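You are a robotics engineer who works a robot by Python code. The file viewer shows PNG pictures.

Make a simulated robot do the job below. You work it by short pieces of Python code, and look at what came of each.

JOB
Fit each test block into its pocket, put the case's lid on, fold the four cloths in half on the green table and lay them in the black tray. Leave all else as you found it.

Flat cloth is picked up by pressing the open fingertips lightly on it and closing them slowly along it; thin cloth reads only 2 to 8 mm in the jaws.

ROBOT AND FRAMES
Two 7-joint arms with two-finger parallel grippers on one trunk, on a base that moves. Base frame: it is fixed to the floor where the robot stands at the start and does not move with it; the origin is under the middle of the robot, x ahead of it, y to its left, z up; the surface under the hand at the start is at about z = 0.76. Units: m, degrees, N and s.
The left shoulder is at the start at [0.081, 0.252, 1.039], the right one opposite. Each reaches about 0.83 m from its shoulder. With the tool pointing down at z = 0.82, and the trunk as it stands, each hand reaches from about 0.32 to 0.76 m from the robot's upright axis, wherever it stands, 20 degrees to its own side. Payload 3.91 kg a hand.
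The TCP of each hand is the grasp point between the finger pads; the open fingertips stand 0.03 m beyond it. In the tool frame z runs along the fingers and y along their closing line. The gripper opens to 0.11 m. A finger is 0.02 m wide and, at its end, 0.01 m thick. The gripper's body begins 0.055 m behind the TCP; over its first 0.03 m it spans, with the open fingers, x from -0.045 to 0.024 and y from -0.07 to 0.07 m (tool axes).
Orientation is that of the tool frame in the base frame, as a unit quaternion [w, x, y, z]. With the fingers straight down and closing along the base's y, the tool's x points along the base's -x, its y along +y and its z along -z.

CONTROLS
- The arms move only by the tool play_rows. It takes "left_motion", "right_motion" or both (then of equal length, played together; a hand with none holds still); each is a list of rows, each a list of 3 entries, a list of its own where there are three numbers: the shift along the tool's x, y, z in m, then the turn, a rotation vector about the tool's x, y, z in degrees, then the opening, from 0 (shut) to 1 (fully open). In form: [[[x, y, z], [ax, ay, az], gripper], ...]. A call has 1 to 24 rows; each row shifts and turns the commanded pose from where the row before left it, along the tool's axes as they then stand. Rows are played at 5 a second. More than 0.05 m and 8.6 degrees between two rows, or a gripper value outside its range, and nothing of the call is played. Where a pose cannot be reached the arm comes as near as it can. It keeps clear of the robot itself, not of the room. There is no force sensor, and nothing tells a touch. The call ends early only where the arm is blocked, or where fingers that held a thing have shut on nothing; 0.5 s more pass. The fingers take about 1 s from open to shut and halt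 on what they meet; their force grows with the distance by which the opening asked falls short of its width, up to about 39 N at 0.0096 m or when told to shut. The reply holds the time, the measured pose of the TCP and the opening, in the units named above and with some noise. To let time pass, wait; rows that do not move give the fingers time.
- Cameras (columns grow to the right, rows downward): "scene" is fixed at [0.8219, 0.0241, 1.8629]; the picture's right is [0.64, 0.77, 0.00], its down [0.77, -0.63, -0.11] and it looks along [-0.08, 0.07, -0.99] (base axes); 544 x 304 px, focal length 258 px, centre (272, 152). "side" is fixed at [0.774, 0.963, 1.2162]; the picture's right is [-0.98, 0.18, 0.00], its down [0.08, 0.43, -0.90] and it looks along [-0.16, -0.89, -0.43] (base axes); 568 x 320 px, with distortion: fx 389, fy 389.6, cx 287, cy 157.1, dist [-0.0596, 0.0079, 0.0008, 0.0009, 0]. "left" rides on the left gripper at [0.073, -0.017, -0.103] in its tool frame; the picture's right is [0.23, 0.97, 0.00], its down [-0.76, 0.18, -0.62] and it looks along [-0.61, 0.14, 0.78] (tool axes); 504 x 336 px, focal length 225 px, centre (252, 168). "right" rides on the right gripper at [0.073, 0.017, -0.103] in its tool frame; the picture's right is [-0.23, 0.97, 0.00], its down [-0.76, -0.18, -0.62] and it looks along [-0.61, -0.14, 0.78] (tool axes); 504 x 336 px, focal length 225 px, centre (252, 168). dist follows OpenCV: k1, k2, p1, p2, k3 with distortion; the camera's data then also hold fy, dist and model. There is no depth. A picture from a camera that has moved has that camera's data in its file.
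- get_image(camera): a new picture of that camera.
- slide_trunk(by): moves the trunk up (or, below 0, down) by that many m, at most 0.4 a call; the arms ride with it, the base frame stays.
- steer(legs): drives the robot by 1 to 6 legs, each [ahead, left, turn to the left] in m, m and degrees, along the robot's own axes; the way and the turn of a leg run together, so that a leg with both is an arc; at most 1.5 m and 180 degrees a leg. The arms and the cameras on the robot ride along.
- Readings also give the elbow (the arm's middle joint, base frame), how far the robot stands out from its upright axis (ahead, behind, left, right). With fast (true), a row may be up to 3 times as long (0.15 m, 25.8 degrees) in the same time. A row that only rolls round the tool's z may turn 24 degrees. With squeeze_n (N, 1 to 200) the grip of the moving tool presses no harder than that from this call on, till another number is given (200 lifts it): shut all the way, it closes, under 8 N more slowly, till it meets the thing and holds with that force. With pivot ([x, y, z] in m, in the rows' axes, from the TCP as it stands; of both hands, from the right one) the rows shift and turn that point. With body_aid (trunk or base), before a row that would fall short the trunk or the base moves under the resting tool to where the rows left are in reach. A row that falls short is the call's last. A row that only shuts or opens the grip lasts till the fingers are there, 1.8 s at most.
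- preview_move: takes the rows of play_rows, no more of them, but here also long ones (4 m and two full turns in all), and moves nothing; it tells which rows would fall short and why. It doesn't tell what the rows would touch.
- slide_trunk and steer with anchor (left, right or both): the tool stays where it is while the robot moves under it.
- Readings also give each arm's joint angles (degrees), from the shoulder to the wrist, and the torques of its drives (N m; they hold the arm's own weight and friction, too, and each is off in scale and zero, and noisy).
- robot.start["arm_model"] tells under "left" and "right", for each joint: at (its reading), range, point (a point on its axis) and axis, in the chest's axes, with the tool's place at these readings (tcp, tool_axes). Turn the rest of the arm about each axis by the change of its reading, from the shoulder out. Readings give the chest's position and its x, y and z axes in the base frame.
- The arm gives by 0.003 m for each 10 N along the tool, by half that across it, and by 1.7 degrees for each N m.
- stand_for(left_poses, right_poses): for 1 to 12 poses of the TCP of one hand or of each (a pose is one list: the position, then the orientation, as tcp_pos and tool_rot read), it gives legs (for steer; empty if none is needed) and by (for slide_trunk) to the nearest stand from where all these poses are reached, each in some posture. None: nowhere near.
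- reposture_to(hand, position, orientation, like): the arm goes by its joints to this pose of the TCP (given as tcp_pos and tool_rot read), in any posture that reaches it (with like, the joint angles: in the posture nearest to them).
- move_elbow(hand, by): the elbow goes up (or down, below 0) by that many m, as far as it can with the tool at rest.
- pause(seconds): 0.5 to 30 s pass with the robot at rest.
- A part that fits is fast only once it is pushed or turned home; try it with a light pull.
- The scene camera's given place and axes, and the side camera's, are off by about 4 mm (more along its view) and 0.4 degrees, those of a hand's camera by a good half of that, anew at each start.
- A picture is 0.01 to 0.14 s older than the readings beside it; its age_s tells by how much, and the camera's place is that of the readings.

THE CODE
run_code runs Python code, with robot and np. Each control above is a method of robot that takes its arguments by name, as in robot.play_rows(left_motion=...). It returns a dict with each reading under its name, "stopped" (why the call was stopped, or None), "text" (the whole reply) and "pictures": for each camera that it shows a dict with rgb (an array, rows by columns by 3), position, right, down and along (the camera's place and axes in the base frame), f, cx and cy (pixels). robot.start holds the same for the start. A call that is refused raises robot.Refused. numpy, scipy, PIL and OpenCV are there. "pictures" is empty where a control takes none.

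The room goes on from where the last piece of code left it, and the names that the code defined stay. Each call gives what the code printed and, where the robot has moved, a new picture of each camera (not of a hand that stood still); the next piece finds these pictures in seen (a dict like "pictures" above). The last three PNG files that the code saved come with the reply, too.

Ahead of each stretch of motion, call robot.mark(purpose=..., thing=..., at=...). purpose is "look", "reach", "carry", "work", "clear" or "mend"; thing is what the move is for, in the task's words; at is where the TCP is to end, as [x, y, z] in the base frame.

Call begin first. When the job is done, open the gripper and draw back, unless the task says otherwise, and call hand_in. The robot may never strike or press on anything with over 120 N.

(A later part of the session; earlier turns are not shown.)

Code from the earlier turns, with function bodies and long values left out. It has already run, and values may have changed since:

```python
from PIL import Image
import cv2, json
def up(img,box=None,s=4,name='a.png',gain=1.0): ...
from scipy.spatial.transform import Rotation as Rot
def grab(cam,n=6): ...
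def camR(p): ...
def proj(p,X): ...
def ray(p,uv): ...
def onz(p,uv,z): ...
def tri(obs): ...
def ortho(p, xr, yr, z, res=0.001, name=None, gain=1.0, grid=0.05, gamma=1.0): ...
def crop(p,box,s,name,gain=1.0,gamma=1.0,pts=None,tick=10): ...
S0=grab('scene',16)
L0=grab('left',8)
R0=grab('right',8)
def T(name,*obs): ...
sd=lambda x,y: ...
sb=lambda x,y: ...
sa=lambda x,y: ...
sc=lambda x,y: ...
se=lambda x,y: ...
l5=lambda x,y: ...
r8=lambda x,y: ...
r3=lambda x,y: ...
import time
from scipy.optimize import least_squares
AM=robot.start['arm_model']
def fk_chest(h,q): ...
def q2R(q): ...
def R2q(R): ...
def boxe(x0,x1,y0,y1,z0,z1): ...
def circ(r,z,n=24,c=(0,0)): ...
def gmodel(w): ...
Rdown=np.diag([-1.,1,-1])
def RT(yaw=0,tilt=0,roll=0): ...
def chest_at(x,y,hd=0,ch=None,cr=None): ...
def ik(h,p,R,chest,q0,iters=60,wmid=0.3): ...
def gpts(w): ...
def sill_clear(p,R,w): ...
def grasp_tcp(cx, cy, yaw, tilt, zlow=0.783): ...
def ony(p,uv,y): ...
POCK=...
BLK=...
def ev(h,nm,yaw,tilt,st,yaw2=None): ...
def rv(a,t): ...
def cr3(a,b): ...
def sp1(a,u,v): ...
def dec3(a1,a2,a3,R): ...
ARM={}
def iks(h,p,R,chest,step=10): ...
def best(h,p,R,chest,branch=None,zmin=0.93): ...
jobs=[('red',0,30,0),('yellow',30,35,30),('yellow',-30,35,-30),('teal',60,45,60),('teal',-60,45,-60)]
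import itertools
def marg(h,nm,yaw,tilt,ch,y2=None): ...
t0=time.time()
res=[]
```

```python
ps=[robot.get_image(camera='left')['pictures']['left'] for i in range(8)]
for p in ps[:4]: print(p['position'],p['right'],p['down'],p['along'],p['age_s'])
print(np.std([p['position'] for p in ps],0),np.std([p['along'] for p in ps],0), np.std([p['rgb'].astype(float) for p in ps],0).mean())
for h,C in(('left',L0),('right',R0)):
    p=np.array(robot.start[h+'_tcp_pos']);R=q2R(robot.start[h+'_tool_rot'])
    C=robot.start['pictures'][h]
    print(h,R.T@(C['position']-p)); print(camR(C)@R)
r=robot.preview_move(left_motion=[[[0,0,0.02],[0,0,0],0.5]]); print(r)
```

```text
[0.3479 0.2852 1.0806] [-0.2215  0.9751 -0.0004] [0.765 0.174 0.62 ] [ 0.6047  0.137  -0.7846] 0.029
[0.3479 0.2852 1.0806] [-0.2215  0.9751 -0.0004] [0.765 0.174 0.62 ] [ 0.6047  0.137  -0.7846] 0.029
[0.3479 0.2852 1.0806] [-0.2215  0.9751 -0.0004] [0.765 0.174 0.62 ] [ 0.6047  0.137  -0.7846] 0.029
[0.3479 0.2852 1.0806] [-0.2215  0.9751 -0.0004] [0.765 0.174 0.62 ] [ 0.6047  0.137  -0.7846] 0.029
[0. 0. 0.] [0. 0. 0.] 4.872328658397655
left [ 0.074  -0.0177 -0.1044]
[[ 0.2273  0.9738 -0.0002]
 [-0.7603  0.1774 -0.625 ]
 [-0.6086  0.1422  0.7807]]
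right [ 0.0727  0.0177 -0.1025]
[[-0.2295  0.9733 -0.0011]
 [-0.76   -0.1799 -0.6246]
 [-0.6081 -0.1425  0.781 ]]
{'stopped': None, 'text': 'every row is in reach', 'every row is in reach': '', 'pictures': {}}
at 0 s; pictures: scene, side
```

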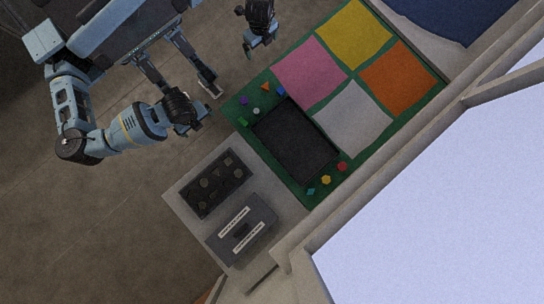

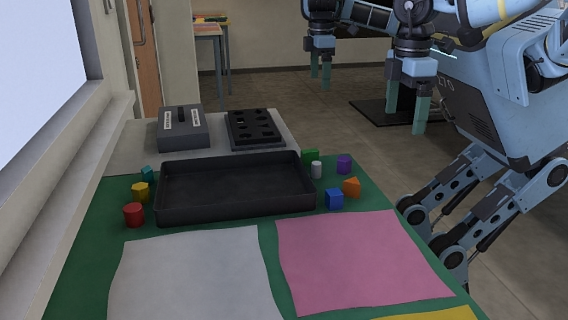

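```python
from scipy.spatial.transform import Slerp
CMD={}; LAST=dict(robot.start); GRIP={'left':1.0,'right':1.0}; LOG=[]
def meas(h,r=None):
    r=r or LAST; return np.array(r[h+'_tcp_pos']),q2R(r[h+'_tool_rot'])
def ypr(R):
    e=Rot.from_matrix(R@Rdown.T).as_euler('ZYX',degrees=True); return np.array([e[0],-e[1],e[2]])
def sync(hs=('left','right')):
    for h in hs: CMD[h]=meas(h)
def show(r,hs=('left','right')):
    print('t',r['time_s'],'stopped',r['stopped'],'base',r['robot x, y, heading'],'chest',r['chest position'])
    for h in hs:
        p,R=meas(h,r); print(' ',h,p,ypr(R).round(1),'open',r[h+'_opening'],'q',r[h+'_joint angles'],'tau',r[h+'_joint torques'],'el',r[h+'_elbow'])
        if h in CMD: print('     meas-cmd mm',((p-CMD[h][0])*1000).round(1),'deg',np.degrees(Rot.from_matrix(R@CMD[h][1].T).as_rotvec()).round(1))
def W(p,R=None,g=None,r=0.0,v=0.045,w=7.5): return dict(p=np.array(p,float),R=R,g=g,r=r,v=v,w=w)
def dense(h,wps,start=None):
    p0,R0_=start or CMD[h]; Ps=[p0];Rs=[R0_];Gs=[GRIP[h]]
    for a in wps:
        Ps.append(a['p']);Rs.append(Rs[-1] if a['R'] is None else a['R']);Gs.append(Gs[-1] if a['g'] is None else a['g'])
    n=len(wps); Ps=np.array(Ps); sl=Slerp(np.arange(n+1),Rot.from_matrix(Rs))
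    u=np.linspace(0,n,200*n+1); P_=np.stack([np.interp(u,np.arange(n+1),Ps[:,k]) for k in range(3)],1); uu=u.copy()
    for i in range(1,n):
        r=wps[i-1]['r']
        if r<=0: continue
        la=np.linalg.norm(Ps[i]-Ps[i-1]); lb=np.linalg.norm(Ps[i+1]-Ps[i])
        fa=min(r/max(la,1e-6),0.5 if i>1 else 0.8); fb=min(r/max(lb,1e-6),0.5 if i<n-1 else 0.8)
        A=Ps[i]+(Ps[i-1]-Ps[i])*fa; B=Ps[i]+(Ps[i+1]-Ps[i])*fb
        m=(u>=i-fa)&(u<=i+fb); t=np.where(u[m]<i,0.5*(u[m]-(i-fa))/fa,0.5+0.5*(u[m]-i)/fb)[:,None]
        P_[m]=(1-t)**2*A+2*t*(1-t)*Ps[i]+t*t*B
    RR=sl(u); G=np.interp(u,np.arange(n+1),Gs)
    seg=np.minimum(u[:-1].astype(int),n-1); v=np.array([a['v'] for a in wps])[seg]; w=np.array([a['w'] for a in wps])[seg]
    c=np.maximum(np.linalg.norm(np.diff(P_,axis=0),axis=1)/v,np.degrees((RR[1:]*RR[:-1].inv()).magnitude())/w)
    c=np.maximum(c,np.abs(np.diff(G))/0.2)+1e-7
    return u,P_,sl,G,c
def ease(total,N=None,e=1.5):
    e=min(e,total/1.0)
    if N is None: N=max(1,int(np.ceil(total+e-1e-6)))
    t=np.linspace(0,N,N*50+1); ee=max(min(e,N/2),1e-3); v=np.minimum(1,np.minimum(t,N-t)/ee); s=np.r_[0,np.cumsum((v[1:]+v[:-1])/2)]
    return (s/s[-1])[::50][1:]*total
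def sample(D,us):
    u,P_,sl,G,c=D
    return [(np.array([np.interp(a,u,P_[:,k]) for k in range(3)]),sl(min(a,u[-1])).as_matrix(),float(np.interp(a,u,G))) for a in us]
def torows(h,poses):
    p,R=CMD[h]; rows=[]
    for p2,R2,g in poses:
        rows.append([(R.T@(p2-p)).tolist(),np.degrees(Rot.from_matrix(R.T@R2).as_rotvec()).tolist(),float(np.clip(g,0,1))]); p,R=p2,R2
    return rows
def plan(left=None,right=None,lock=False):
    Ds={h:dense(h,w) for h,w in(('left',left),('right',right)) if w}
    if lock:
        c=np.maximum(*[D[4] for D in Ds.values()]); Ds={h:D[:4]+(c,) for h,D in Ds.items()}
    N=max(len(ease(D[4].sum())) for D in Ds.values()); out={}
    for h,D in Ds.items():
        cs=np.r_[0,np.cumsum(D[4])]; out[h]=sample(D,np.interp(ease(cs[-1],N),cs,D[0]))
    return out
def prev(pl):
    N=len(next(iter(pl.values())))
    idx=np.unique(np.round(np.linspace(0,N-1,min(N,24))).astype(int))
    return robot.preview_move(**{h+'_motion':torows(h,[ps[i] for i in idx]) for h,ps in pl.items()})['text']
def play(pl,quiet=False,**kw):
    global LAST
    N=len(next(iter(pl.values()))); k=int(np.ceil(N/24)); b=np.round(np.linspace(0,N,k+1)).astype(int)
    for i in range(k):
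        r=robot.play_rows(**{h+'_motion':torows(h,ps[b[i]:b[i+1]]) for h,ps in pl.items()},**kw); LAST=r
        for h,ps in pl.items(): CMD[h]=ps[b[i+1]-1][:2]; GRIP[h]=ps[b[i+1]-1][2]
        LOG.append((dict(CMD),r))
        if r['stopped']: print('STOPPED',r['text']); break
    if not quiet: print('rows',N); show(r,tuple(pl))
    return r
def go(left=None,right=None,lock=False,check=True,**kw):
    pl=plan(left,right,lock)
    if check:
        t=prev(pl)
        if 'every row is in reach' not in t: raise RuntimeError(t)
    return play(pl,**kw)
def grip(g,hs=('left',),**kw):
    return play({h:[(CMD[h][0],CMD[h][1],g)] for h in hs},**kw)
def drive(legs,**kw):
    global LAST
    r=robot.steer(legs=legs,**kw); LAST=r; sync(); show(r); return r
sync()
robot.mark(purpose='reach',thing='white round test block',at=[0.556,0.157,0.813])
r=drive([[0.11,-0.27,0]]); print(r['text'])
```

```text
t 3.1 stopped None base [0.1093, -0.2744, -0.2] chest [0.1719, -0.273, 1.0504]
  left [0.5306 0.0278 0.9758] [-0.5 -0.3 -0.2] open 0.11 q [9.2, 128.8, 32.9, 121.0, 122.2, -75.0, 45.6] tau [10.69, 6.6, 6.0, -3.83, 0.06, -0.02, -0.12] el [0.306, 0.2269, 1.23]
     meas-cmd mm [0. 0. 0.] deg [0. 0. 0.]
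  right [ 0.6045 -0.328   0.9639] [-0.3  0.3 -0.5] open 0.11 q [136.9, 20.5, -87.3, 95.4, -77.2, 96.5, -104.0] tau [19.33, 0.01, 4.99, -2.16, -0.06, -0.02, -0.01] el [0.5011, -0.6152, 1.1151]
     meas-cmd mm [0. 0. 0.] deg [0. 0. 0.]
time_s: 3.1
left_tcp_pos: [0.5306, 0.0278, 0.9758]
left_tool_rot: [-0.003, 0.004, 1.0, -0.002]
left_opening: 0.11
left_joint angles: [9.2, 128.8, 32.9, 121.0, 122.2, -75.0, 45.6]
left_joint torques: [10.69, 6.6, 6.0, -3.83, 0.06, -0.02, -0.12]
left_elbow: [0.306, 0.2269, 1.23]
right_tcp_pos: [0.6045, -0.328, 0.9639]
right_tool_rot: [0.003, 0.003, 1.0, -0.004]
right_opening: 0.11
right_joint angles: [136.9, 20.5, -87.3, 95.4, -77.2, 96.5, -104.0]
right_joint torques: [19.33, 0.01, 4.99, -2.16, -0.06, -0.02, -0.01]
right_elbow: [0.5011, -0.6152, 1.1151]
trunk travel left (down, up): [-0.301, 0.214]
robot x, y, heading: [0.1093, -0.2744, -0.2]
stands out: [0.54, 0.32, 0.58, 0.4]
chest position: [0.1719, -0.273, 1.0504]
chest axes: [[0.8333, -0.0044, -0.5528], [0.0049, 1.0, -0.0005], [0.5528, -0.0023, 0.8333]]
at 3 s; pictures: scene, right, left, side
```

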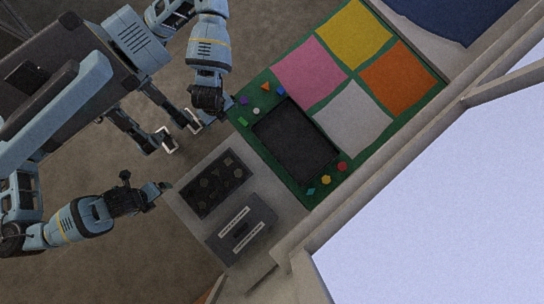

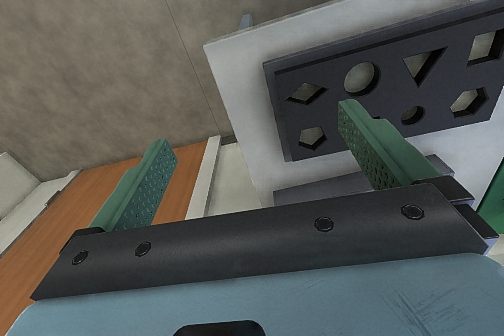

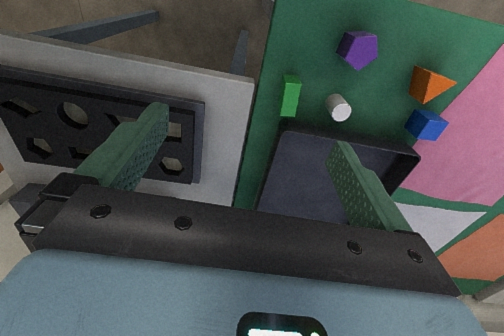

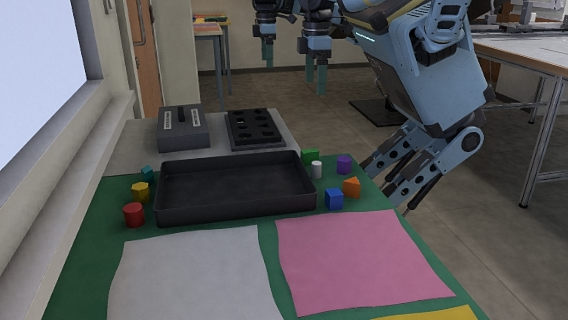

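```python
def shot(h,n=8):
    p=grab(h,n); p['hand']=h
    if h in('left','right'):
        p['tcp'],p['Rt']=meas(h); p['w']=LAST[h+'_opening']; p['cmd']=CMD[h]
    return p
for C,h in((L0,'left'),(R0,'right')):
    C['hand']=h; C['tcp'],C['Rt']=meas(h,robot.start); C['w']=0.11
L1=shot('left'); R1=shot('right')
for C in(L1,R1):
    print(C['Rt'].T@(C['position']-C['tcp'])); print(camR(C)@C['Rt'])
ortho(R1,(0.58,0.78),(-0.33,-0.01),0.793,0.00025,'a.png',1.6,0.02,0.6)
ortho(L1,(0.58,0.78),(-0.33,-0.01),0.793,0.00025,'b.png',1.6,0.02,0.6)
crop(L1,(260,15,480,165),6,'c.png',1.2,0.8)
```

```text
[ 0.0739 -0.0176 -0.1043]
[[ 0.2246  0.9744 -0.0018]
 [-0.7606  0.1742 -0.6254]
 [-0.6091  0.1418  0.7803]]
[ 0.0723  0.0175 -0.1027]
[[-0.2282  0.9736 -0.0001]
 [-0.7613 -0.1785 -0.6233]
 [-0.6069 -0.1422  0.782 ]]
at 3 s; pictures: a.png, b.png, c.png
```

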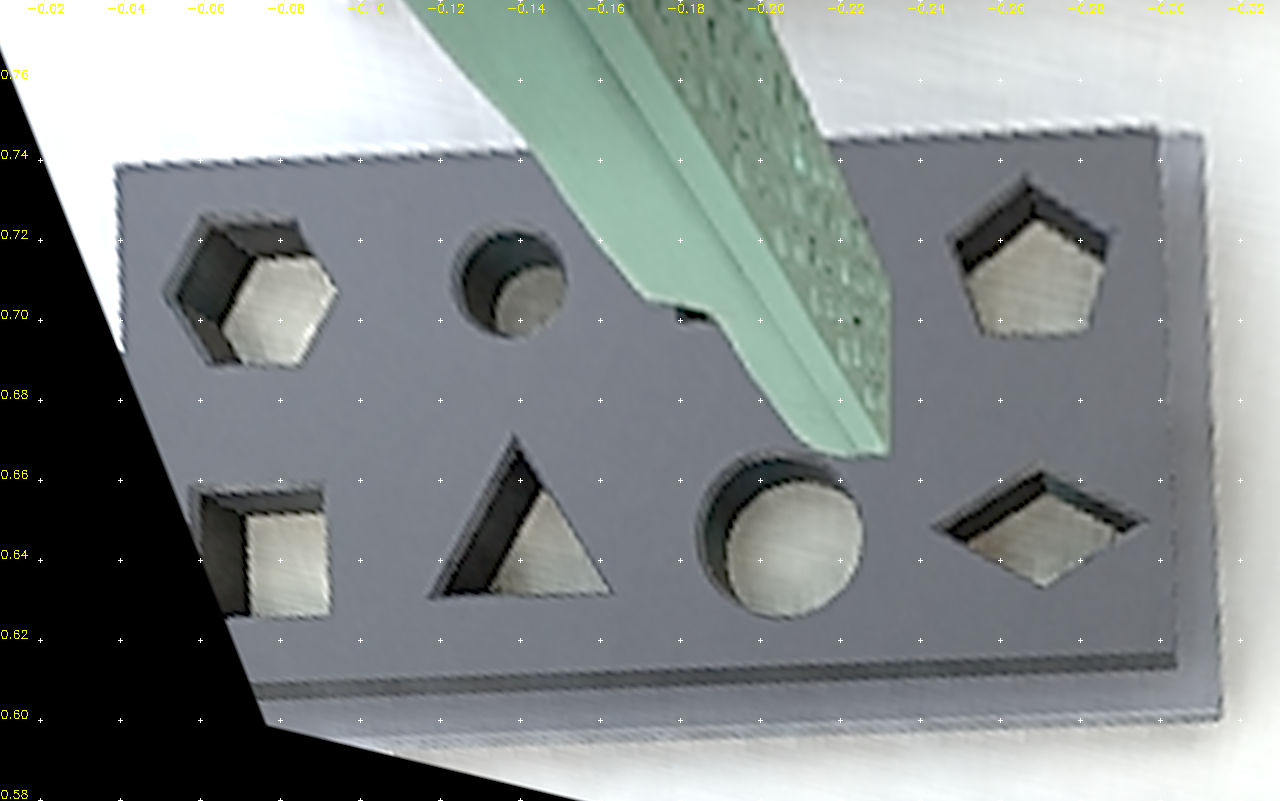

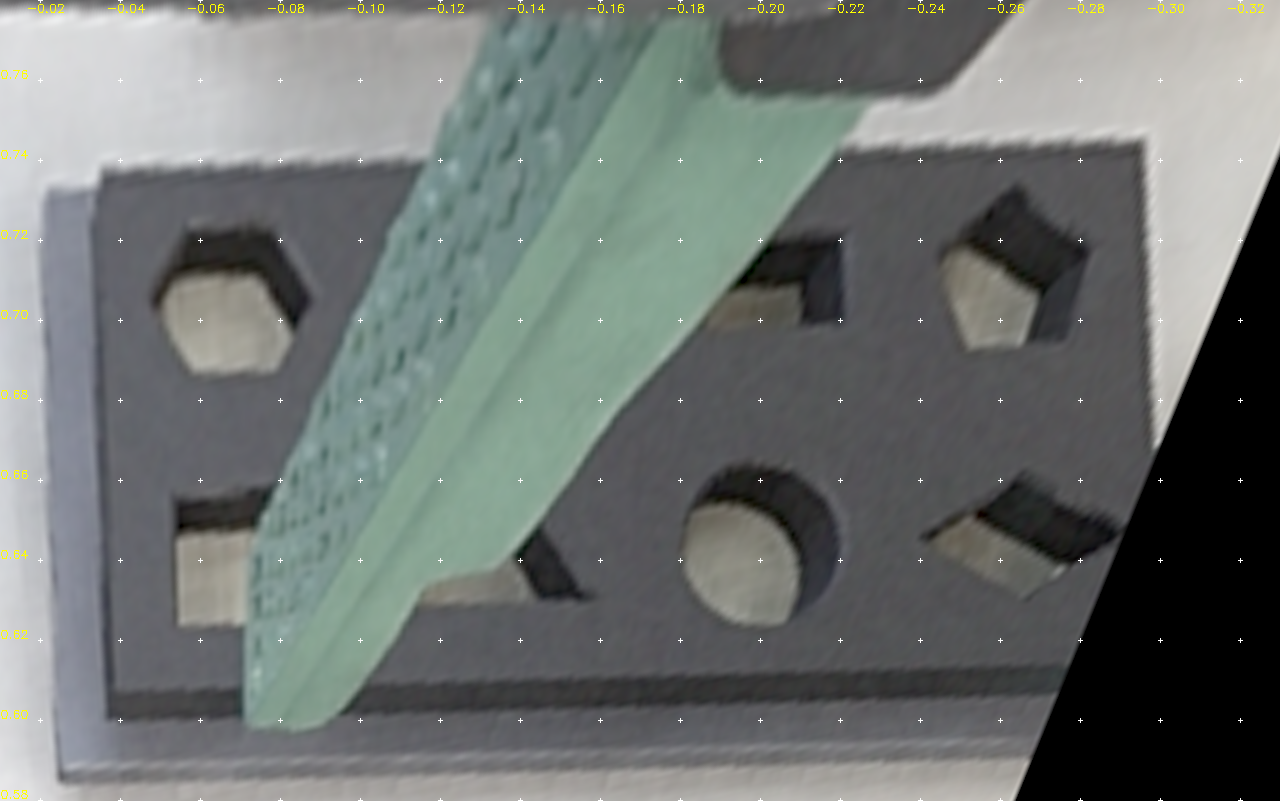

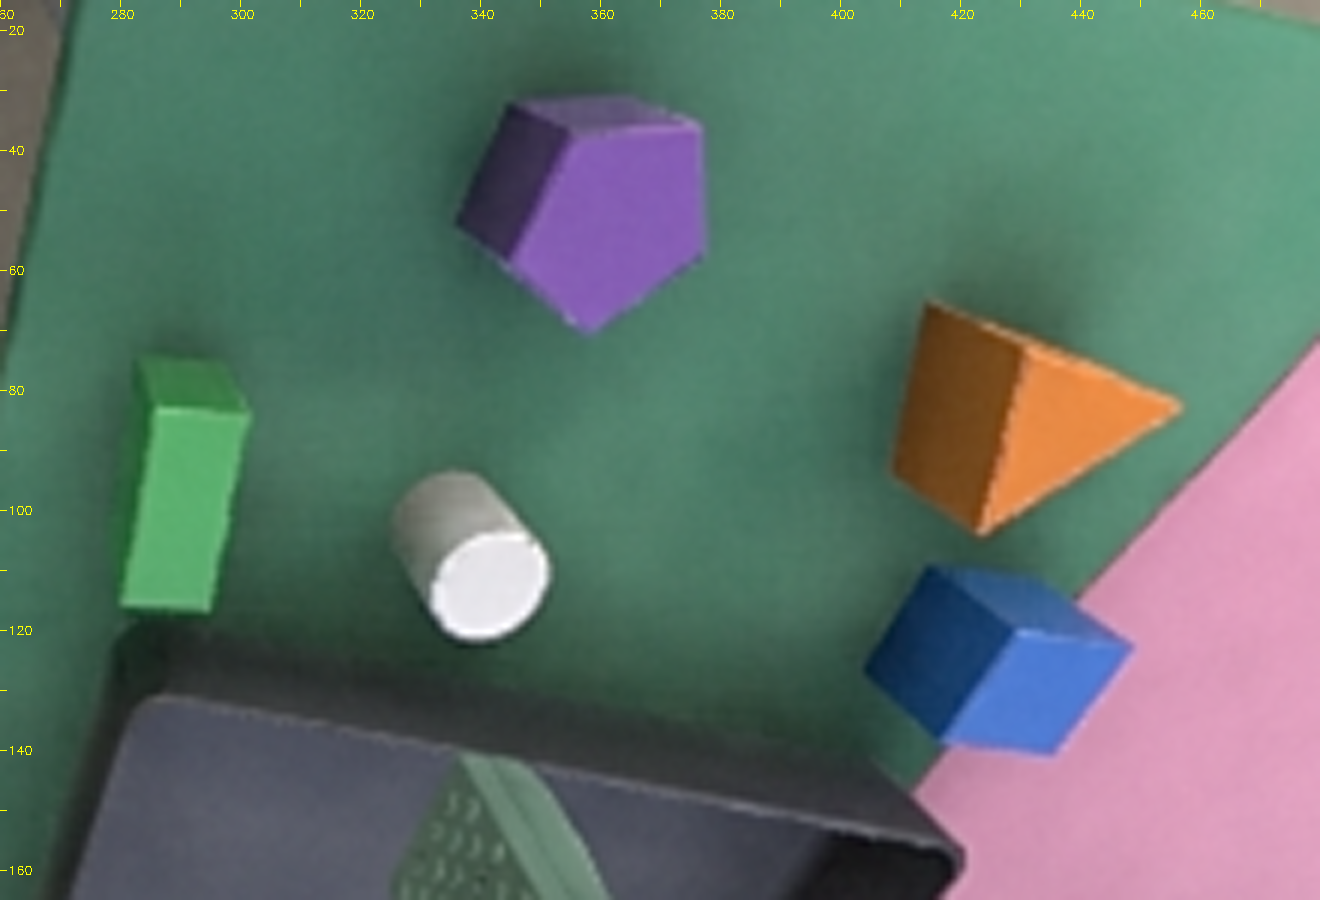

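```python
from scipy.ndimage import map_coordinates
def rot2(P,yaw):
    c,s=np.cos(np.radians(yaw)),np.sin(np.radians(yaw)); return P@np.array([[c,s],[-s,c]])
def ngon(n,apo,a0=0):
    a=np.radians(a0+360*np.arange(n)/n); return apo/np.cos(np.pi/n)*np.stack([np.cos(a),np.sin(a)],1)
# outlines in the pocket's own orientation (CCW); s = size list
def outline(nm,s,c=0.0):
    if nm=='blue': return ngon(4,s[0]+c,45)
    if nm=='orange': return ngon(3,s[0]+c,0)
    if nm=='purple': return ngon(5,s[0]+c,0)
    if nm=='yellow': return ngon(6,s[0]+c,30)
    if nm in('red','white'):
        a=np.radians(np.arange(0,360,10)); return (s[0]+c)*np.stack([np.cos(a),np.sin(a)],1)
    if nm in('green','box'): a,b=s[0]+c,s[1]+c; return np.array([[a,b],[-a,b],[-a,-b],[a,-b]])
    if nm=='teal':
        a,b=s; k=1+c/(a*b/np.hypot(a,b)); return k*np.array([[a,0],[0,b],[-a,0],[0,-b]])
SZ=dict(blue=[0.015],orange=[0.0115],purple=[0.0145],yellow=[0.017],red=[0.019],white=[0.012],green=[0.01,0.022],teal=[0.013,0.023])
def seg_pts(a,b,n,m=0.15):
    t=np.linspace(m,1-m,n)[:,None]; d=(b-a)/np.linalg.norm(b-a); return a+(b-a)*t,np.tile(d,(n,1))
def prism_edges(O,z0,z1,camloc,rnd=False,n=6,parts='tvb'):
    # in prism frame. returns points,tangents. visibility by facing
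    N=len(O); X=[];Tn=[]; nx=np.roll(O,-1,0); nrm=np.stack([(nx-O)[:,1],-(nx-O)[:,0]],1)
    fv=((camloc[:2]-O)*nrm).sum(1)>0
    k=1 if rnd else n; m=0.5 if rnd else 0.15
    for i in range(N):
        if 't' in parts:
            p,t=seg_pts(np.r_[O[i],z1],np.r_[nx[i],z1],k,m); X.append(p);Tn.append(t)
        if fv[i] and 'b' in parts:
            p,t=seg_pts(np.r_[O[i],z0],np.r_[nx[i],z0],k,m); X.append(p);Tn.append(t)
        if 'v' in parts and ((fv[i]!=fv[i-1]) or (not rnd and fv[i])):
            p,t=seg_pts(np.r_[O[i],z0],np.r_[O[i],z1],n); X.append(p);Tn.append(t)
    return np.vstack(X),np.vstack(Tn)
def poly_planes(O,z0,z1,p=np.zeros(3),R=np.eye(3),grow=0):
    nx=np.roll(O,-1,0); n=np.stack([(nx-O)[:,1],-(nx-O)[:,0]],1); n/=np.linalg.norm(n,axis=1)[:,None]
    A=np.vstack([np.c_[n,np.zeros(len(n))],[0,0,1],[0,0,-1]]); b=np.r_[(n*O).sum(1),z1,-z0]+grow
    A=A@R.T; return A,b+A@p
def occl(c,X,polys):
    o=np.zeros(len(X),bool); D=X-c
    for A,b in polys:
        num=(b-A@c)[None]; den=D@A.T
        with np.errstate(divide='ignore',invalid='ignore'): t=num/den
        t0=np.where(den<0,t,0).max(1); t1=np.where(den>0,t,1).min(1)
        o|=(np.maximum(t0,0)<np.minimum(t1,0.995))
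    return o
def hand_polys(C,g=0.002):
    if C.get('hand') not in('left','right'): return []
    p,R,w=C['tcp'],C['Rt'],C['w']; L=[]
    def bx(x0,x1,y0,y1,z0,z1): L.append(poly_planes(np.array([[x1,y1],[x0,y1],[x0,y0],[x1,y0]]),z0,z1,p,R,g))
    bx(-0.0105,0.0105,w/2,w/2+0.011,0,0.03); bx(-0.0105,0.0105,-w/2-0.011,-w/2,0,0.03)
    bx(-0.0105,0.0105,w/2,w/2+0.017,-0.055,0.002); bx(-0.0105,0.0105,-w/2-0.017,-w/2,-0.055,0.002)
    bx(-0.013,0.013,w/2,w/2+0.02,-0.07,-0.043); bx(-0.013,0.013,-w/2-0.02,-w/2,-0.07,-0.043)
    bx(-0.024,0.024,-0.058,0.058,-0.1,-0.055)
    return L
def find_edges(C,X,Tn,k=3.0,thr=4.0):
    im=np.asarray(C['rgb'],float); im=255*(np.clip(im,0,255)/255)**0.8
    uv=proj(C,X); t=proj(C,X+Tn*1e-4)-uv; t/=np.linalg.norm(t,axis=1)[:,None]; n=np.stack([-t[:,1],t[:,0]],1)
    s=np.arange(-k-0.75,k+0.76,0.25); prof=0
    for d in(-0.8,0,0.8):
        q=uv[:,None]+n[:,None]*s[None,:,None]+d*t[:,None]-0.5
        prof=prof+np.stack([map_coordinates(im[...,c],[q[...,1],q[...,0]],order=1,mode='nearest') for c in range(3)],-1)/3
    g=np.linalg.norm(prof[:,4:]-prof[:,:-4],axis=2); ss=s[2:-2]
    loc=np.zeros_like(g,bool); loc[:,1:-1]=(g[:,1:-1]>=g[:,2:])&(g[:,1:-1]>=g[:,:-2])
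    sc=np.where(loc,g*np.exp(-0.5*(ss/(0.8*k))**2),0); i=sc.argmax(1); ar=np.arange(len(X))
    gm=g[ar,i]; wv=np.clip(g-0.6*gm[:,None],0,None)*(np.abs(ss[None]-ss[i][:,None])<=1.01)
    off=(wv*ss).sum(1)/np.maximum(wv.sum(1),1e-9)
    H,Wd=im.shape[:2]
    ok=(sc.max(1)>0)&(gm>thr)&(uv[:,0]>3)&(uv[:,0]<Wd-3)&(uv[:,1]>3)&(uv[:,1]<H-3)&(((X-C['position'])@camR(C)[2])>0.01)
    return uv+n*off[:,None],n,ok
def fit(fun,x0,sig,ks=(4,3,2,1.5),prior=None,thr=4.0,fs=0.35):
    # fun(x,xref)-> list of (C,X,T,occluders); xref fixes visibility
    x=np.array(x0,float); sig=np.array(sig,float); pr=np.array(x0 if prior is None else prior,float); fr=sig>0
    for k in ks:
        xr=x.copy(); obs=[]
        for C,X,Tn,oc in fun(x,xr):
            u,n,ok=find_edges(C,X,Tn,k,thr); ok&=~occl(C['position'],X,oc); obs.append((u,n,ok))
        def res(z):
            y=xr.copy(); y[fr]=pr[fr]+z*sig[fr]
            return np.concatenate([((proj(C,X)-u)*n).sum(1)[ok] for (C,X,_,_),(u,n,ok) in zip(fun(y,xr),obs)]+[0.5*z])
        s=least_squares(res,(x-pr)[fr]/sig[fr],loss='soft_l1',f_scale=fs,diff_step=None,x_scale=1.0,max_nfev=25)
        x[fr]=pr[fr]+s.x*sig[fr]
    r=s.fun[:-fr.sum()]; cov=np.linalg.pinv(s.jac.T@s.jac)*0.25; sd=np.zeros(len(x)); sd[fr]=np.sqrt(np.diag(cov))*sig[fr]
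    return x,dict(n=len(r),rms=float(np.sqrt(np.mean(r**2))),med=float(np.median(np.abs(r))),sd=sd,obs=obs,mod=fun(x,xr))
def draw(info,name,s=6,pad=10,views=None,gain=1.2,gamma=0.7,cols=3):
    groups={}
    for (C,X,_,_),(u,n,ok) in zip(info['mod'],info['obs']):
        if ok.any(): groups.setdefault(id(C['rgb']),[C,[],[]]); groups[id(C['rgb'])][1].append(proj(C,X)[ok]); groups[id(C['rgb'])][2].append(u[ok])
    ims=[]
    for C,a,b in groups.values():
        a=np.vstack(a);b=np.vstack(b); H,Wd=C['rgb'].shape[:2]
        box=(max(0,int(a[:,0].min())-pad),max(0,int(a[:,1].min())-pad),min(Wd,int(a[:,0].max())+pad),min(H,int(a[:,1].max())+pad))
        im=crop(C,box,s,None,gain,gamma,tick=0)
        for q in a: cv2.circle(im,tuple(np.round(((q-box[:2])*s-0.5)*16).astype(int).tolist()),24,(255,0,255),-1,cv2.LINE_AA,4)
        for q in b: cv2.circle(im,tuple(np.round(((q-box[:2])*s-0.5)*16).astype(int).tolist()),14,(255,255,0),-1,cv2.LINE_AA,4)
        ims.append(im)
    if name: tile(ims,name,cols)
    return ims
def tile(ims,name,cols=3):
    rows=[]
    for i in range(0,len(ims),cols):
        r=ims[i:i+cols]; H=max(a.shape[0] for a in r); rows.append(np.hstack([np.pad(a,((0,H-a.shape[0]),(0,4),(0,0))) for a in r]))
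    Wd=max(a.shape[1] for a in rows); Image.fromarray(np.vstack([np.pad(a,((0,4),(0,Wd-a.shape[1]),(0,0))) for a in rows])).save(name)
def Rz(a): return rv(np.array([0,0,1.]),np.radians(a))
def pert(C,d):
    q=dict(C); R=Rot.from_rotvec(np.radians(d[3:6])).as_matrix(); q['position']=C['position']+d[:3]
    for k in('right','down','along'): q[k]=R@C[k]
    if 'tcp' in C: q['tcp']=q['position']+R@(C['tcp']-C['position']); q['Rt']=R@C['Rt']
    return q
def block_model(C,nm,x,xr,parts='tvb'):
    # x: cx,cy,yaw,z0,h,sizes
    R=Rz(x[2]); cl=Rz(xr[2]).T@(C['position']-np.r_[xr[:2],xr[3]])
    O=outline(nm,x[5:]); Or=outline(nm,xr[5:])
    X,Tn=prism_edges2(O,Or,0,x[4],cl,nm in('red','white'),parts=parts)
    return X@R.T+np.r_[x[:2],x[3]],Tn@R.T
def prism_edges2(O,Or,z0,z1,camloc,rnd=False,n=6,parts='tvb'):
    N=len(O); nx=np.roll(O,-1,0); nr=np.roll(Or,-1,0); nrm=np.stack([(nr-Or)[:,1],-(nr-Or)[:,0]],1); nrm/=np.linalg.norm(nrm,axis=1)[:,None]
    dv=camloc[:2]-Or; fa=(dv*nrm).sum(1); fv=fa>0; good=fa>0.12*abs(camloc[2])
    A=[];B=[];K=[]; z=lambda P,h:np.c_[P,np.full(len(P),h)]
    def add(a,b,k):
        if len(a)==0: return
        t=np.array([0.5]) if k==1 else np.linspace(0.15,0.85,k)
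        A.append((a[:,None]+(b-a)[:,None]*t[None,:,None]).reshape(-1,3)); d=(b-a)/np.linalg.norm(b-a,axis=1)[:,None]; B.append(np.repeat(d,len(t),0))
    k=1 if rnd else n
    if 't' in parts: m=good|~fv; add(z(O[m],z1),z(nx[m],z1),k)
    if 'b' in parts: add(z(O[good],z0),z(nx[good],z0),k)
    if 'v' in parts:
        m=(fv!=np.roll(fv,1))
        if not rnd: m=m|(good&np.roll(good,1))
        add(z(O[m],z0),z(O[m],z1),n)
    return np.vstack(A),np.vstack(B)
B0=dict(blue=[0.553,0.2925,5],orange=[0.498,0.255,4],purple=[0.483,0.146,13],green=[0.554,0.084,7],white=[0.555,0.156,0])
ims=[]
BF={}
for nm,b in B0.items():
    x0=np.r_[b,0.761,0.038,SZ[nm]]
    f=lambda x,xr:[(C,*block_model(C,nm,x,xr),hand_polys(C)) for C in(L0,L1)]
    x,info=fit(f,x0,[0.005,0.005,5 if nm!='white' else 0,0.005,0.005]+[0.002]*len(SZ[nm]),ks=(5,4,3,2,1.5))
    BF[nm]=x; print(nm,x,info['n'],round(info['rms'],2)); ims+=draw(info,None,5)
tile(ims,'a.png',4)
```

```text
blue [0.5538 0.2929 4.8311 0.763  0.0359 0.0149] 96 0.33
orange [ 0.4987  0.2549 -5.6089  0.7631  0.0362  0.0117] 66 0.41
purple [ 0.4839  0.145  16.0662  0.7623  0.0366  0.0159] 108 0.56
green [0.5538 0.0805 7.283  0.764  0.0345 0.0099 0.0133] 58 0.66
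white [0.5572 0.1562 0.     0.7617 0.036  0.0128] 61 0.2
at 3 s; pictures: a.png
```

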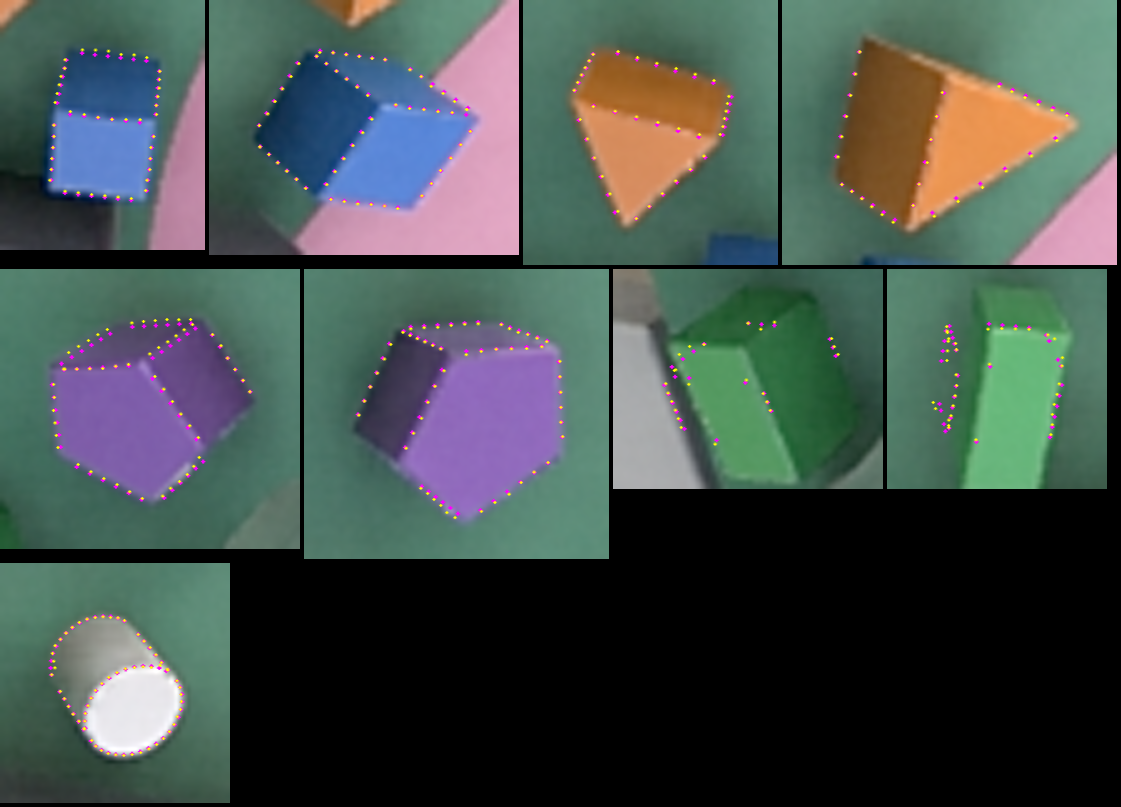

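```python
nm='green'
f=lambda x,xr:[(C,*block_model(C,nm,x,xr),hand_polys(C)) for C in(L0,L1)]
x,info=fit(f,np.r_[0.554,0.084,97,0.7625,0.036,SZ[nm]],[0.005,0.005,5,0.005,0.005,0.002,0.002],ks=(4,3,2,1.5)); BF[nm]=x; print(x,info['rms']); draw(info,'b.png')
NAMES=['blue','orange','red','teal','yellow','white','green','purple']
CELL={n:(-0.5 if i<4 else 0.5,1.5-(i%4)) for i,n in enumerate(NAMES)}
PS=dict(blue=[0.016],orange=[0.0125],red=[0.02],teal=[0.014,0.024],yellow=[0.018],white=[0.0135],green=[0.011,0.023],purple=[0.0165])
CG=dict(pitch=[0.0655,0.0655],ins=[0.0655,0.131],base=[0.076,0.143],depth=0.018,hins=0.018,cham=0.0012,ps=PS)
def inside(O,Pp,m=0):
    nx=np.roll(O,-1,0); n=np.stack([(nx-O)[:,1],-(nx-O)[:,0]],1); n/=np.linalg.norm(n,axis=1)[:,None]
    return (((Pp[:,None,:2]-O[None])*n[None]).sum(2)<-m).all(1)
def case_local(cl,G,Gr,names=NAMES,floor=True,outer=True):
    X=[];Tn=[]; z=lambda P,h:np.c_[P,np.full(len(P),h)]
    for nm in names:
        rnd=nm in('red','white'); t=np.array([0.5]) if rnd else np.linspace(0.2,0.8,6)
        def pts(G,h):
            O=outline(nm,G['ps'][nm])+np.array(CELL[nm])*G['pitch']; a=z(O,h); b=np.roll(a,-1,0); d=(b-a)/np.linalg.norm(b-a,axis=1)[:,None]
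            return (a[:,None]+(b-a)[:,None]*t[None,:,None]).reshape(-1,3),np.repeat(d,len(t),0),O
        p,d,O=pts(G,-G['cham']); X.append(p);Tn.append(d)
        if floor:
            pr,_,Or=pts(Gr,-Gr['depth']); hit=pr+(cl-pr)*((0-pr[:,2])/(cl[2]-pr[:,2]))[:,None]; m=inside(Or,hit,0.003)
            p,d,_=pts(G,-G['depth']); X.append(p[m]);Tn.append(d[m])
    if outer:
        p,d=prism_edges2(outline('box',G['ins']),outline('box',Gr['ins']),-G['hins'],0,cl,n=16,parts='tb'); X.append(p);Tn.append(d)
    return np.vstack(X),np.vstack(Tn)
def case_model(C,x,xr,G=None,Gr=None,**kw):
    G=G or CG; Gr=Gr or G; R=Rz(x[2]); cl=Rz(xr[2]).T@(C['position']-np.r_[xr[:2],xr[3]])
    X,Tn=case_local(cl,G,Gr,**kw); return X@R.T+np.r_[x[:2],x[3]],Tn@R.T
def packG(G): return np.r_[G['pitch'],G['ins'],G['depth'],G['hins'],np.concatenate([G['ps'][n] for n in NAMES])]
def unpackG(v):
    G=dict(CG); G['pitch']=v[0:2];G['ins']=v[2:4];G['depth']=v[4];G['hins']=v[5]; ps={};i=6
    for n in NAMES: k=len(PS[n]); ps[n]=v[i:i+k]; i+=k
    G['ps']=ps; return G
views=[L1,R0,R1]; poses=[]
for C,xy in zip(views,[(0.675,-0.166),(0.6765,-0.168),(0.677,-0.1715)]):
    x,info=fit(lambda x,xr:[(C,*case_model(C,x,xr),hand_polys(C))],[*xy,2,0.793],[0.005,0.005,2,0.005],ks=(3,2,1.5)); print(x,info['n'],info['rms']); poses.append(x)
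g0=packG(CG)
def f(x,xr):
    out=[]
    for i,C in enumerate(views):
        a=x[len(g0)+6*i:][:6]; ar=xr[len(g0)+6*i:][:6]; C2=pert(C,np.r_[0,0,0,a[4:6],0])
        out.append((C2,*case_model(C2,a,ar,unpackG(x),unpackG(xr)),hand_polys(C)))
    return out
x,info=fit(f,np.r_[g0,np.concatenate([np.r_[p,0,0] for p in poses])],np.r_[[0.002]*len(g0),[0.003,0.003,1,0.002,0.3,0.3]*3],ks=(2,2,1.5,1.5))
print(unpackG(x)); print(x[len(g0):].reshape(-1,6),info['rms'],info['med']); draw(info,'a.png',5,cols=1)
CG=unpackG(x); CASE=x[len(g0):][:4]
```

```text
[ 0.5554  0.0835 99.2326  0.7619  0.0372  0.0099  0.0223] 0.49118361738498023
[ 0.6769 -0.1675  1.4728  0.7928] 224 0.6507985410421022
[ 0.677  -0.169   1.9431  0.7945] 110 0.5651391159341163
[ 0.6788 -0.1709  2.0291  0.7924] 277 0.644586082177086
{'pitch': array([0.0657, 0.0655]), 'ins': array([0.0657, 0.1312]), 'base': [0.076, 0.143], 'depth': np.float64(0.014921507011997934), 'hins': np.float64(0.015154479115023222), 'cham': 0.0012, 'ps': {'blue': array([0.0158]), 'orange': array([0.0123]), 'red': array([0.02]), 'teal': array([0.0146, 0.0252]), 'yellow': array([0.0179]), 'white': array([0.0133]), 'green': array([0.011, 0.023]), 'purple': array([0.0169])}}
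[[ 0.6771 -0.1675  1.6384  0.7935 -0.04   -0.1217]
 [ 0.6766 -0.1686  1.9464  0.7945  0.0256  0.0204]
 [ 0.6774 -0.1699  1.9106  0.7915  0.1643  0.2857]] 0.3306371169504838 0.10045373256508186
at 3 s; pictures: b.png, a.png
```

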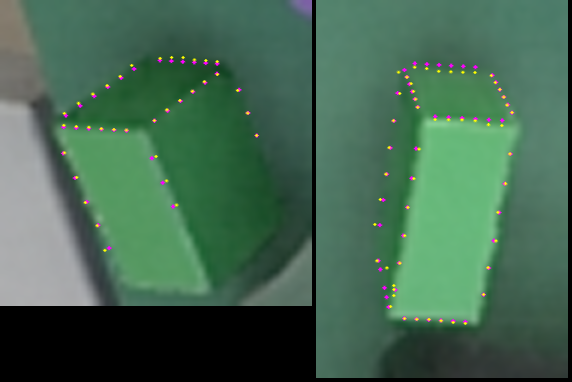

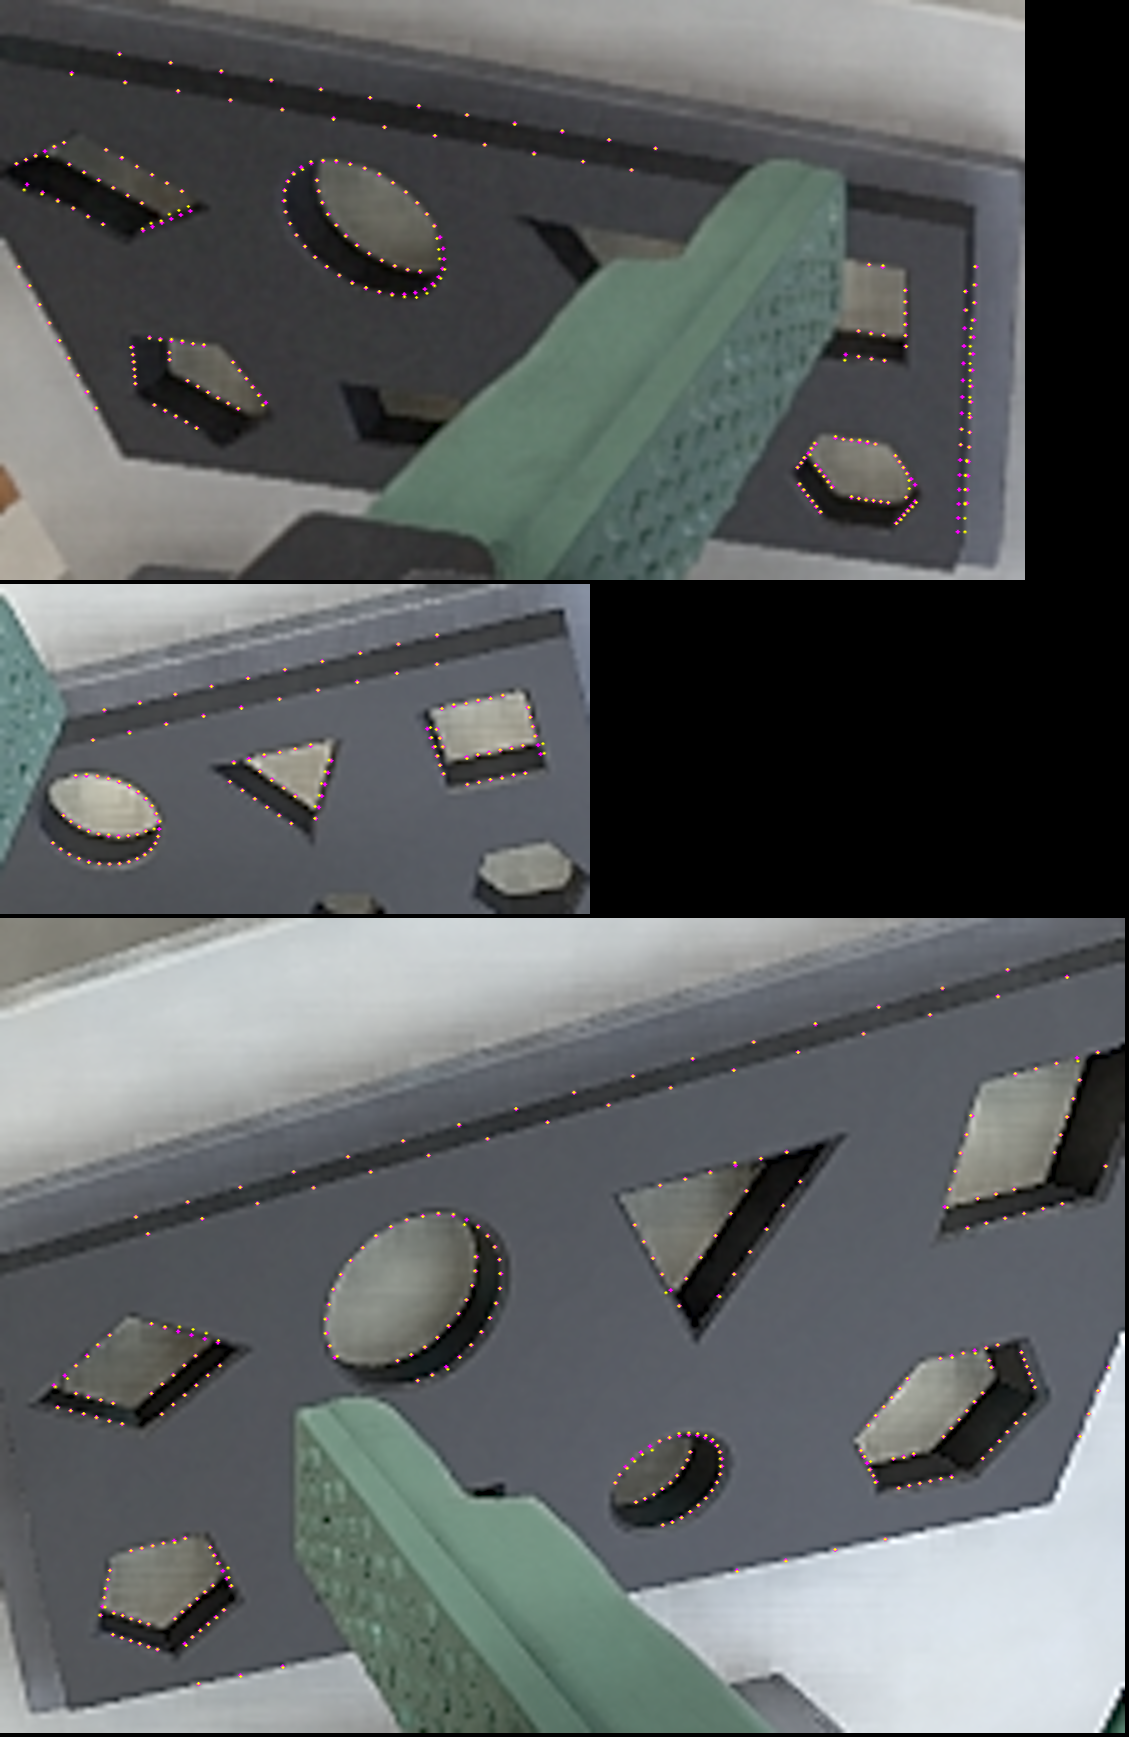

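```python
def hand_polys(C,g=0.0015):
    if C.get('hand') not in('left','right'): return []
    p,R,w=C['tcp'],C['Rt'],C['w']; L=[]
    def bx(x0,x1,y0,y1,z0,z1): L.append(poly_planes(np.array([[x1,y1],[x0,y1],[x0,y0],[x1,y0]]),z0,z1,p,R,g))
    bx(-0.0105,0.0105,w/2,w/2+0.011,0,0.03); bx(-0.0105,0.0105,-w/2-0.011,-w/2,0,0.03)
    bx(-0.0105,0.0105,w/2,w/2+0.017,-0.055,0.002); bx(-0.0105,0.0105,-w/2-0.017,-w/2,-0.055,0.002)
    bx(-0.013,0.013,w/2,w/2+0.02,-0.07,-0.046); bx(-0.013,0.013,-w/2-0.02,-w/2,-0.07,-0.046)
    bx(-0.022,0.022,-0.058,0.058,-0.1,-0.058)
    return L
ZG=0.812
b=BF['white']
robot.mark(purpose='reach',thing='white round test block',at=[b[0],b[1],ZG])
r=go(left=[W([b[0],b[1],0.875],RT(0,0),0.05/0.11,r=0.04),W([b[0],b[1],ZG],v=0.025)],right=[W([0.57,-0.55,0.97],RT(0,0))])
L2=shot('left'); crop(L2,(120,20,400,220),4,'a.png',1.2,0.8)
print(L2['Rt'].T@(L2['position']-L2['tcp'])); print(camR(L2)@L2['Rt'])
```

```text
rows 8
t 5.3 stopped None base [0.1095, -0.2748, -0.2] chest [0.1724, -0.2737, 1.0505]
  left [0.5576 0.1562 0.812 ] [-0.2  0.2  0. ] open 0.05 q [-5.0, 115.0, 18.7, 111.7, 101.0, -62.4, 31.4] tau [11.86, 8.63, 6.63, -1.27, 0.05, -0.15, 0.0] el [0.307, 0.2749, 1.1379]
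     meas-cmd mm [ 0.4 -0.   0. ] deg [ 0.  -0.2 -0.2]
  right [ 0.5703 -0.5512  0.9695] [-0.3 -0.1 -0. ] open 0.11 q [136.0, 56.9, -83.8, 113.4, -76.8, 102.4, -121.7] tau [15.35, -3.49, 4.57, -1.61, -0.01, 0.01, 0.0] el [0.3879, -0.7891, 1.0869]
     meas-cmd mm [ 0.3 -1.2 -0.5] deg [-0.   0.1 -0.3]
[ 0.0737 -0.0179 -0.1044]
[[ 0.2255  0.9742 -0.0011]
 [-0.7614  0.1756 -0.6241]
 [-0.6078  0.1416  0.7814]]
at 5 s; pictures: scene, right, left, side, a.png
```

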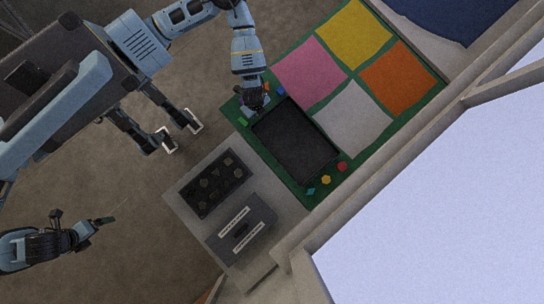

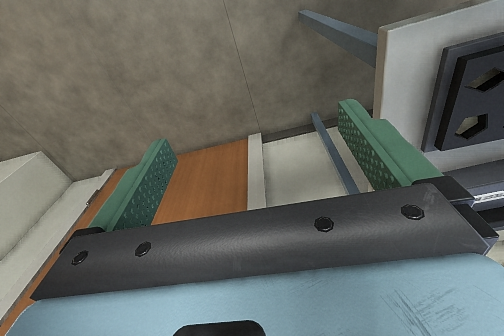

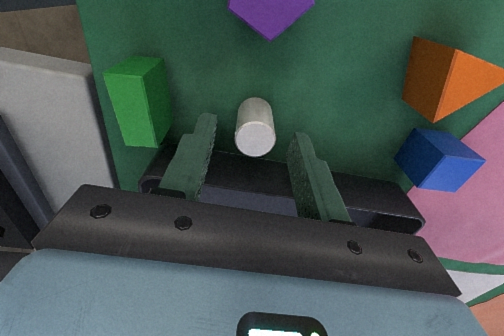

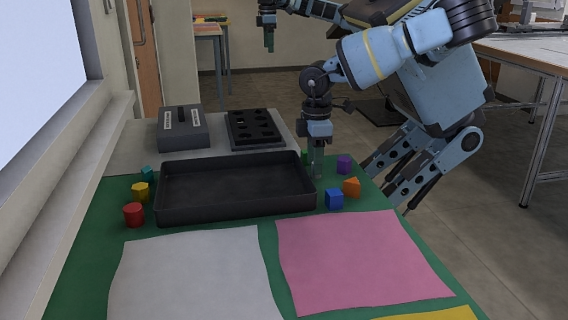

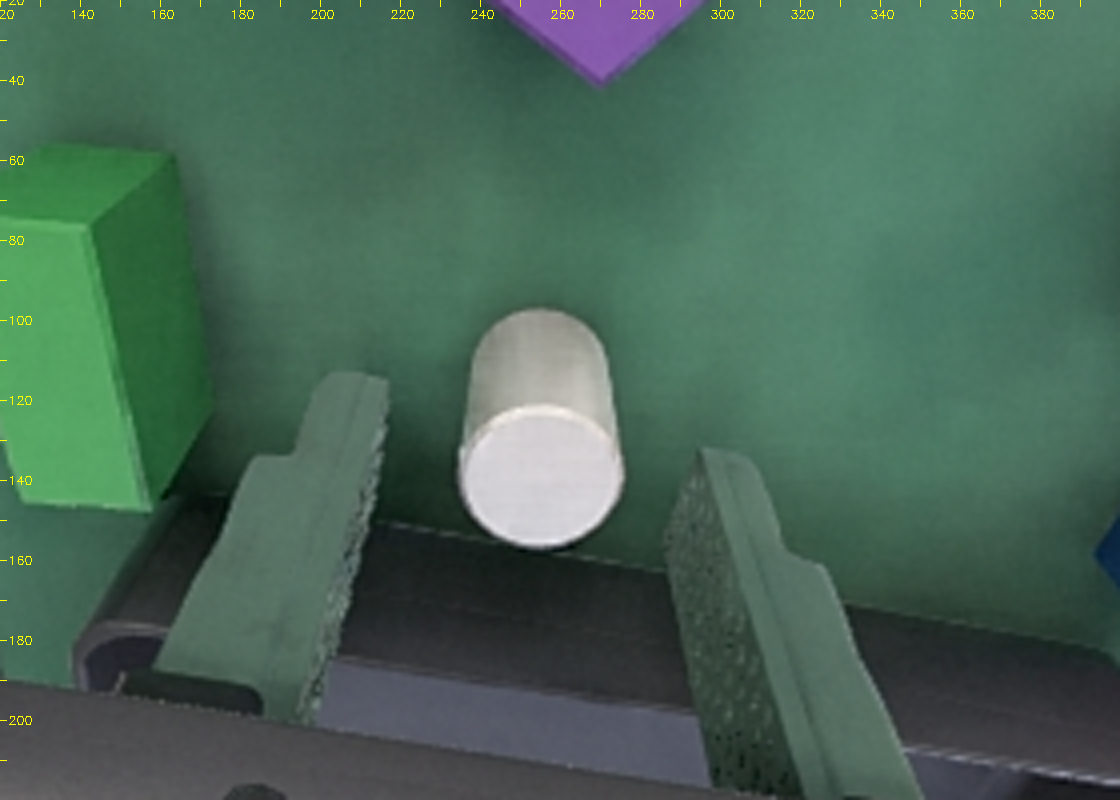

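```python
EXT={'left':(np.mean([C['Rt'].T@(C['position']-C['tcp']) for C in(L1,L2)]+[np.array([0.074,-0.0177,-0.1044])],0),Rot.from_matrix([camR(C)@C['Rt'] for C in(L0,L1,L2)]).mean().as_matrix()),
     'right':(np.array([0.0725,0.0176,-0.1026]),Rot.from_matrix([camR(C)@C['Rt'] for C in(R0,R1)]).mean().as_matrix())}
def clean(C):
    t,M=EXT[C['hand']]; R=M.T@camR(C); R=R.T; C['Rt']=R; C['tcp']=C['position']-R@t; return C
def shot(h,n=8):
    p=grab(h,n); p['hand']=h
    if h in('left','right'):
        p['w']=LAST[h+'_opening']; p['cmd']=CMD[h]; clean(p)
    return p
for C in(L0,L1,L2,R0,R1): clean(C)
print(L2['tcp'],ypr(L2['Rt']))
def fitblock(C,nm,x0,sig=(0.004,0.004,4,0.003),ks=(5,4,3,2,1.5),size=0.0,parts='tvb',oc=(),thr=4):
    s=list(sig)+[size/2]+[size]*(len(x0)-5)
    if nm in('red','white'): s[2]=0
    Cs=C if isinstance(C,list) else [C]
    return fit(lambda x,xr:[(c,*block_model(c,nm,x,xr,parts),hand_polys(c)+list(oc)) for c in Cs],x0,s,ks=ks,thr=thr)
ims=[]
for nm in('white','green','orange','blue'):
    x0=BF[nm].copy(); x0[4]=0.036
    x,info=fitblock(L2,nm,x0); print(nm,x,x-BF[nm],round(info['rms'],2)); ims+=draw(info,None,4)
# fingers
def finger_model(C,x):
    w=C['w']; X=[];Tn=[]
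    for s in(1,-1):
        y=s*(w/2+x[3])+x[1]
        for a,b in [((x[4],y,0.028),(x[4],y,-0.035)),((-x[4],y,0.028),(-x[4],y,-0.02)),((x[4],y,0.03),(-x[4],y,0.03))]:
            if a[0]<0 or b[0]<0:
                if s==-1 and w<0.08: continue
            p,t=seg_pts(np.array(a),np.array(b),10); X.append(p+[x[0],0,x[2]]);Tn.append(t)
    return np.vstack(X)@C['Rt'].T+C['tcp'],np.vstack(Tn)@C['Rt'].T
x,info=fit(lambda x,xr:[(C,*finger_model(C,x),[]) for C in(L0,L1,L2)],[0,0,0,0,0.01],[0.003,0.003,0.003,0.0005,0.0005],ks=(5,4,3,2)); print('fingers',x,info['rms'])
ims+=draw(info,None,3)[1:]; tile(ims,'a.png',4)
```

```text
[0.5577 0.156  0.812 ] [-0.2459  0.1766 -0.0076]
white [0.5551 0.157  0.     0.7604 0.036  0.0128] [-0.0022  0.0008  0.     -0.0013  0.      0.    ] 0.31
green [ 0.554   0.0852 97.9328  0.7606  0.036   0.0099  0.0223] [-0.0013  0.0016 -1.2998 -0.0012 -0.0012  0.      0.    ] 0.39
orange [ 0.4975  0.2578 -4.2045  0.7608  0.036   0.0117] [-0.0012  0.0029  1.4044 -0.0023 -0.0002  0.    ] 0.2
blue [0.5517 0.2942 4.4902 0.7622 0.036  0.0149] [-0.0021  0.0014 -0.3409 -0.0008  0.0001  0.    ] 0.2
fingers [-0.0017  0.001  -0.003   0.0006  0.0098] 0.49041108979880593
at 5 s; pictures: a.png
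```

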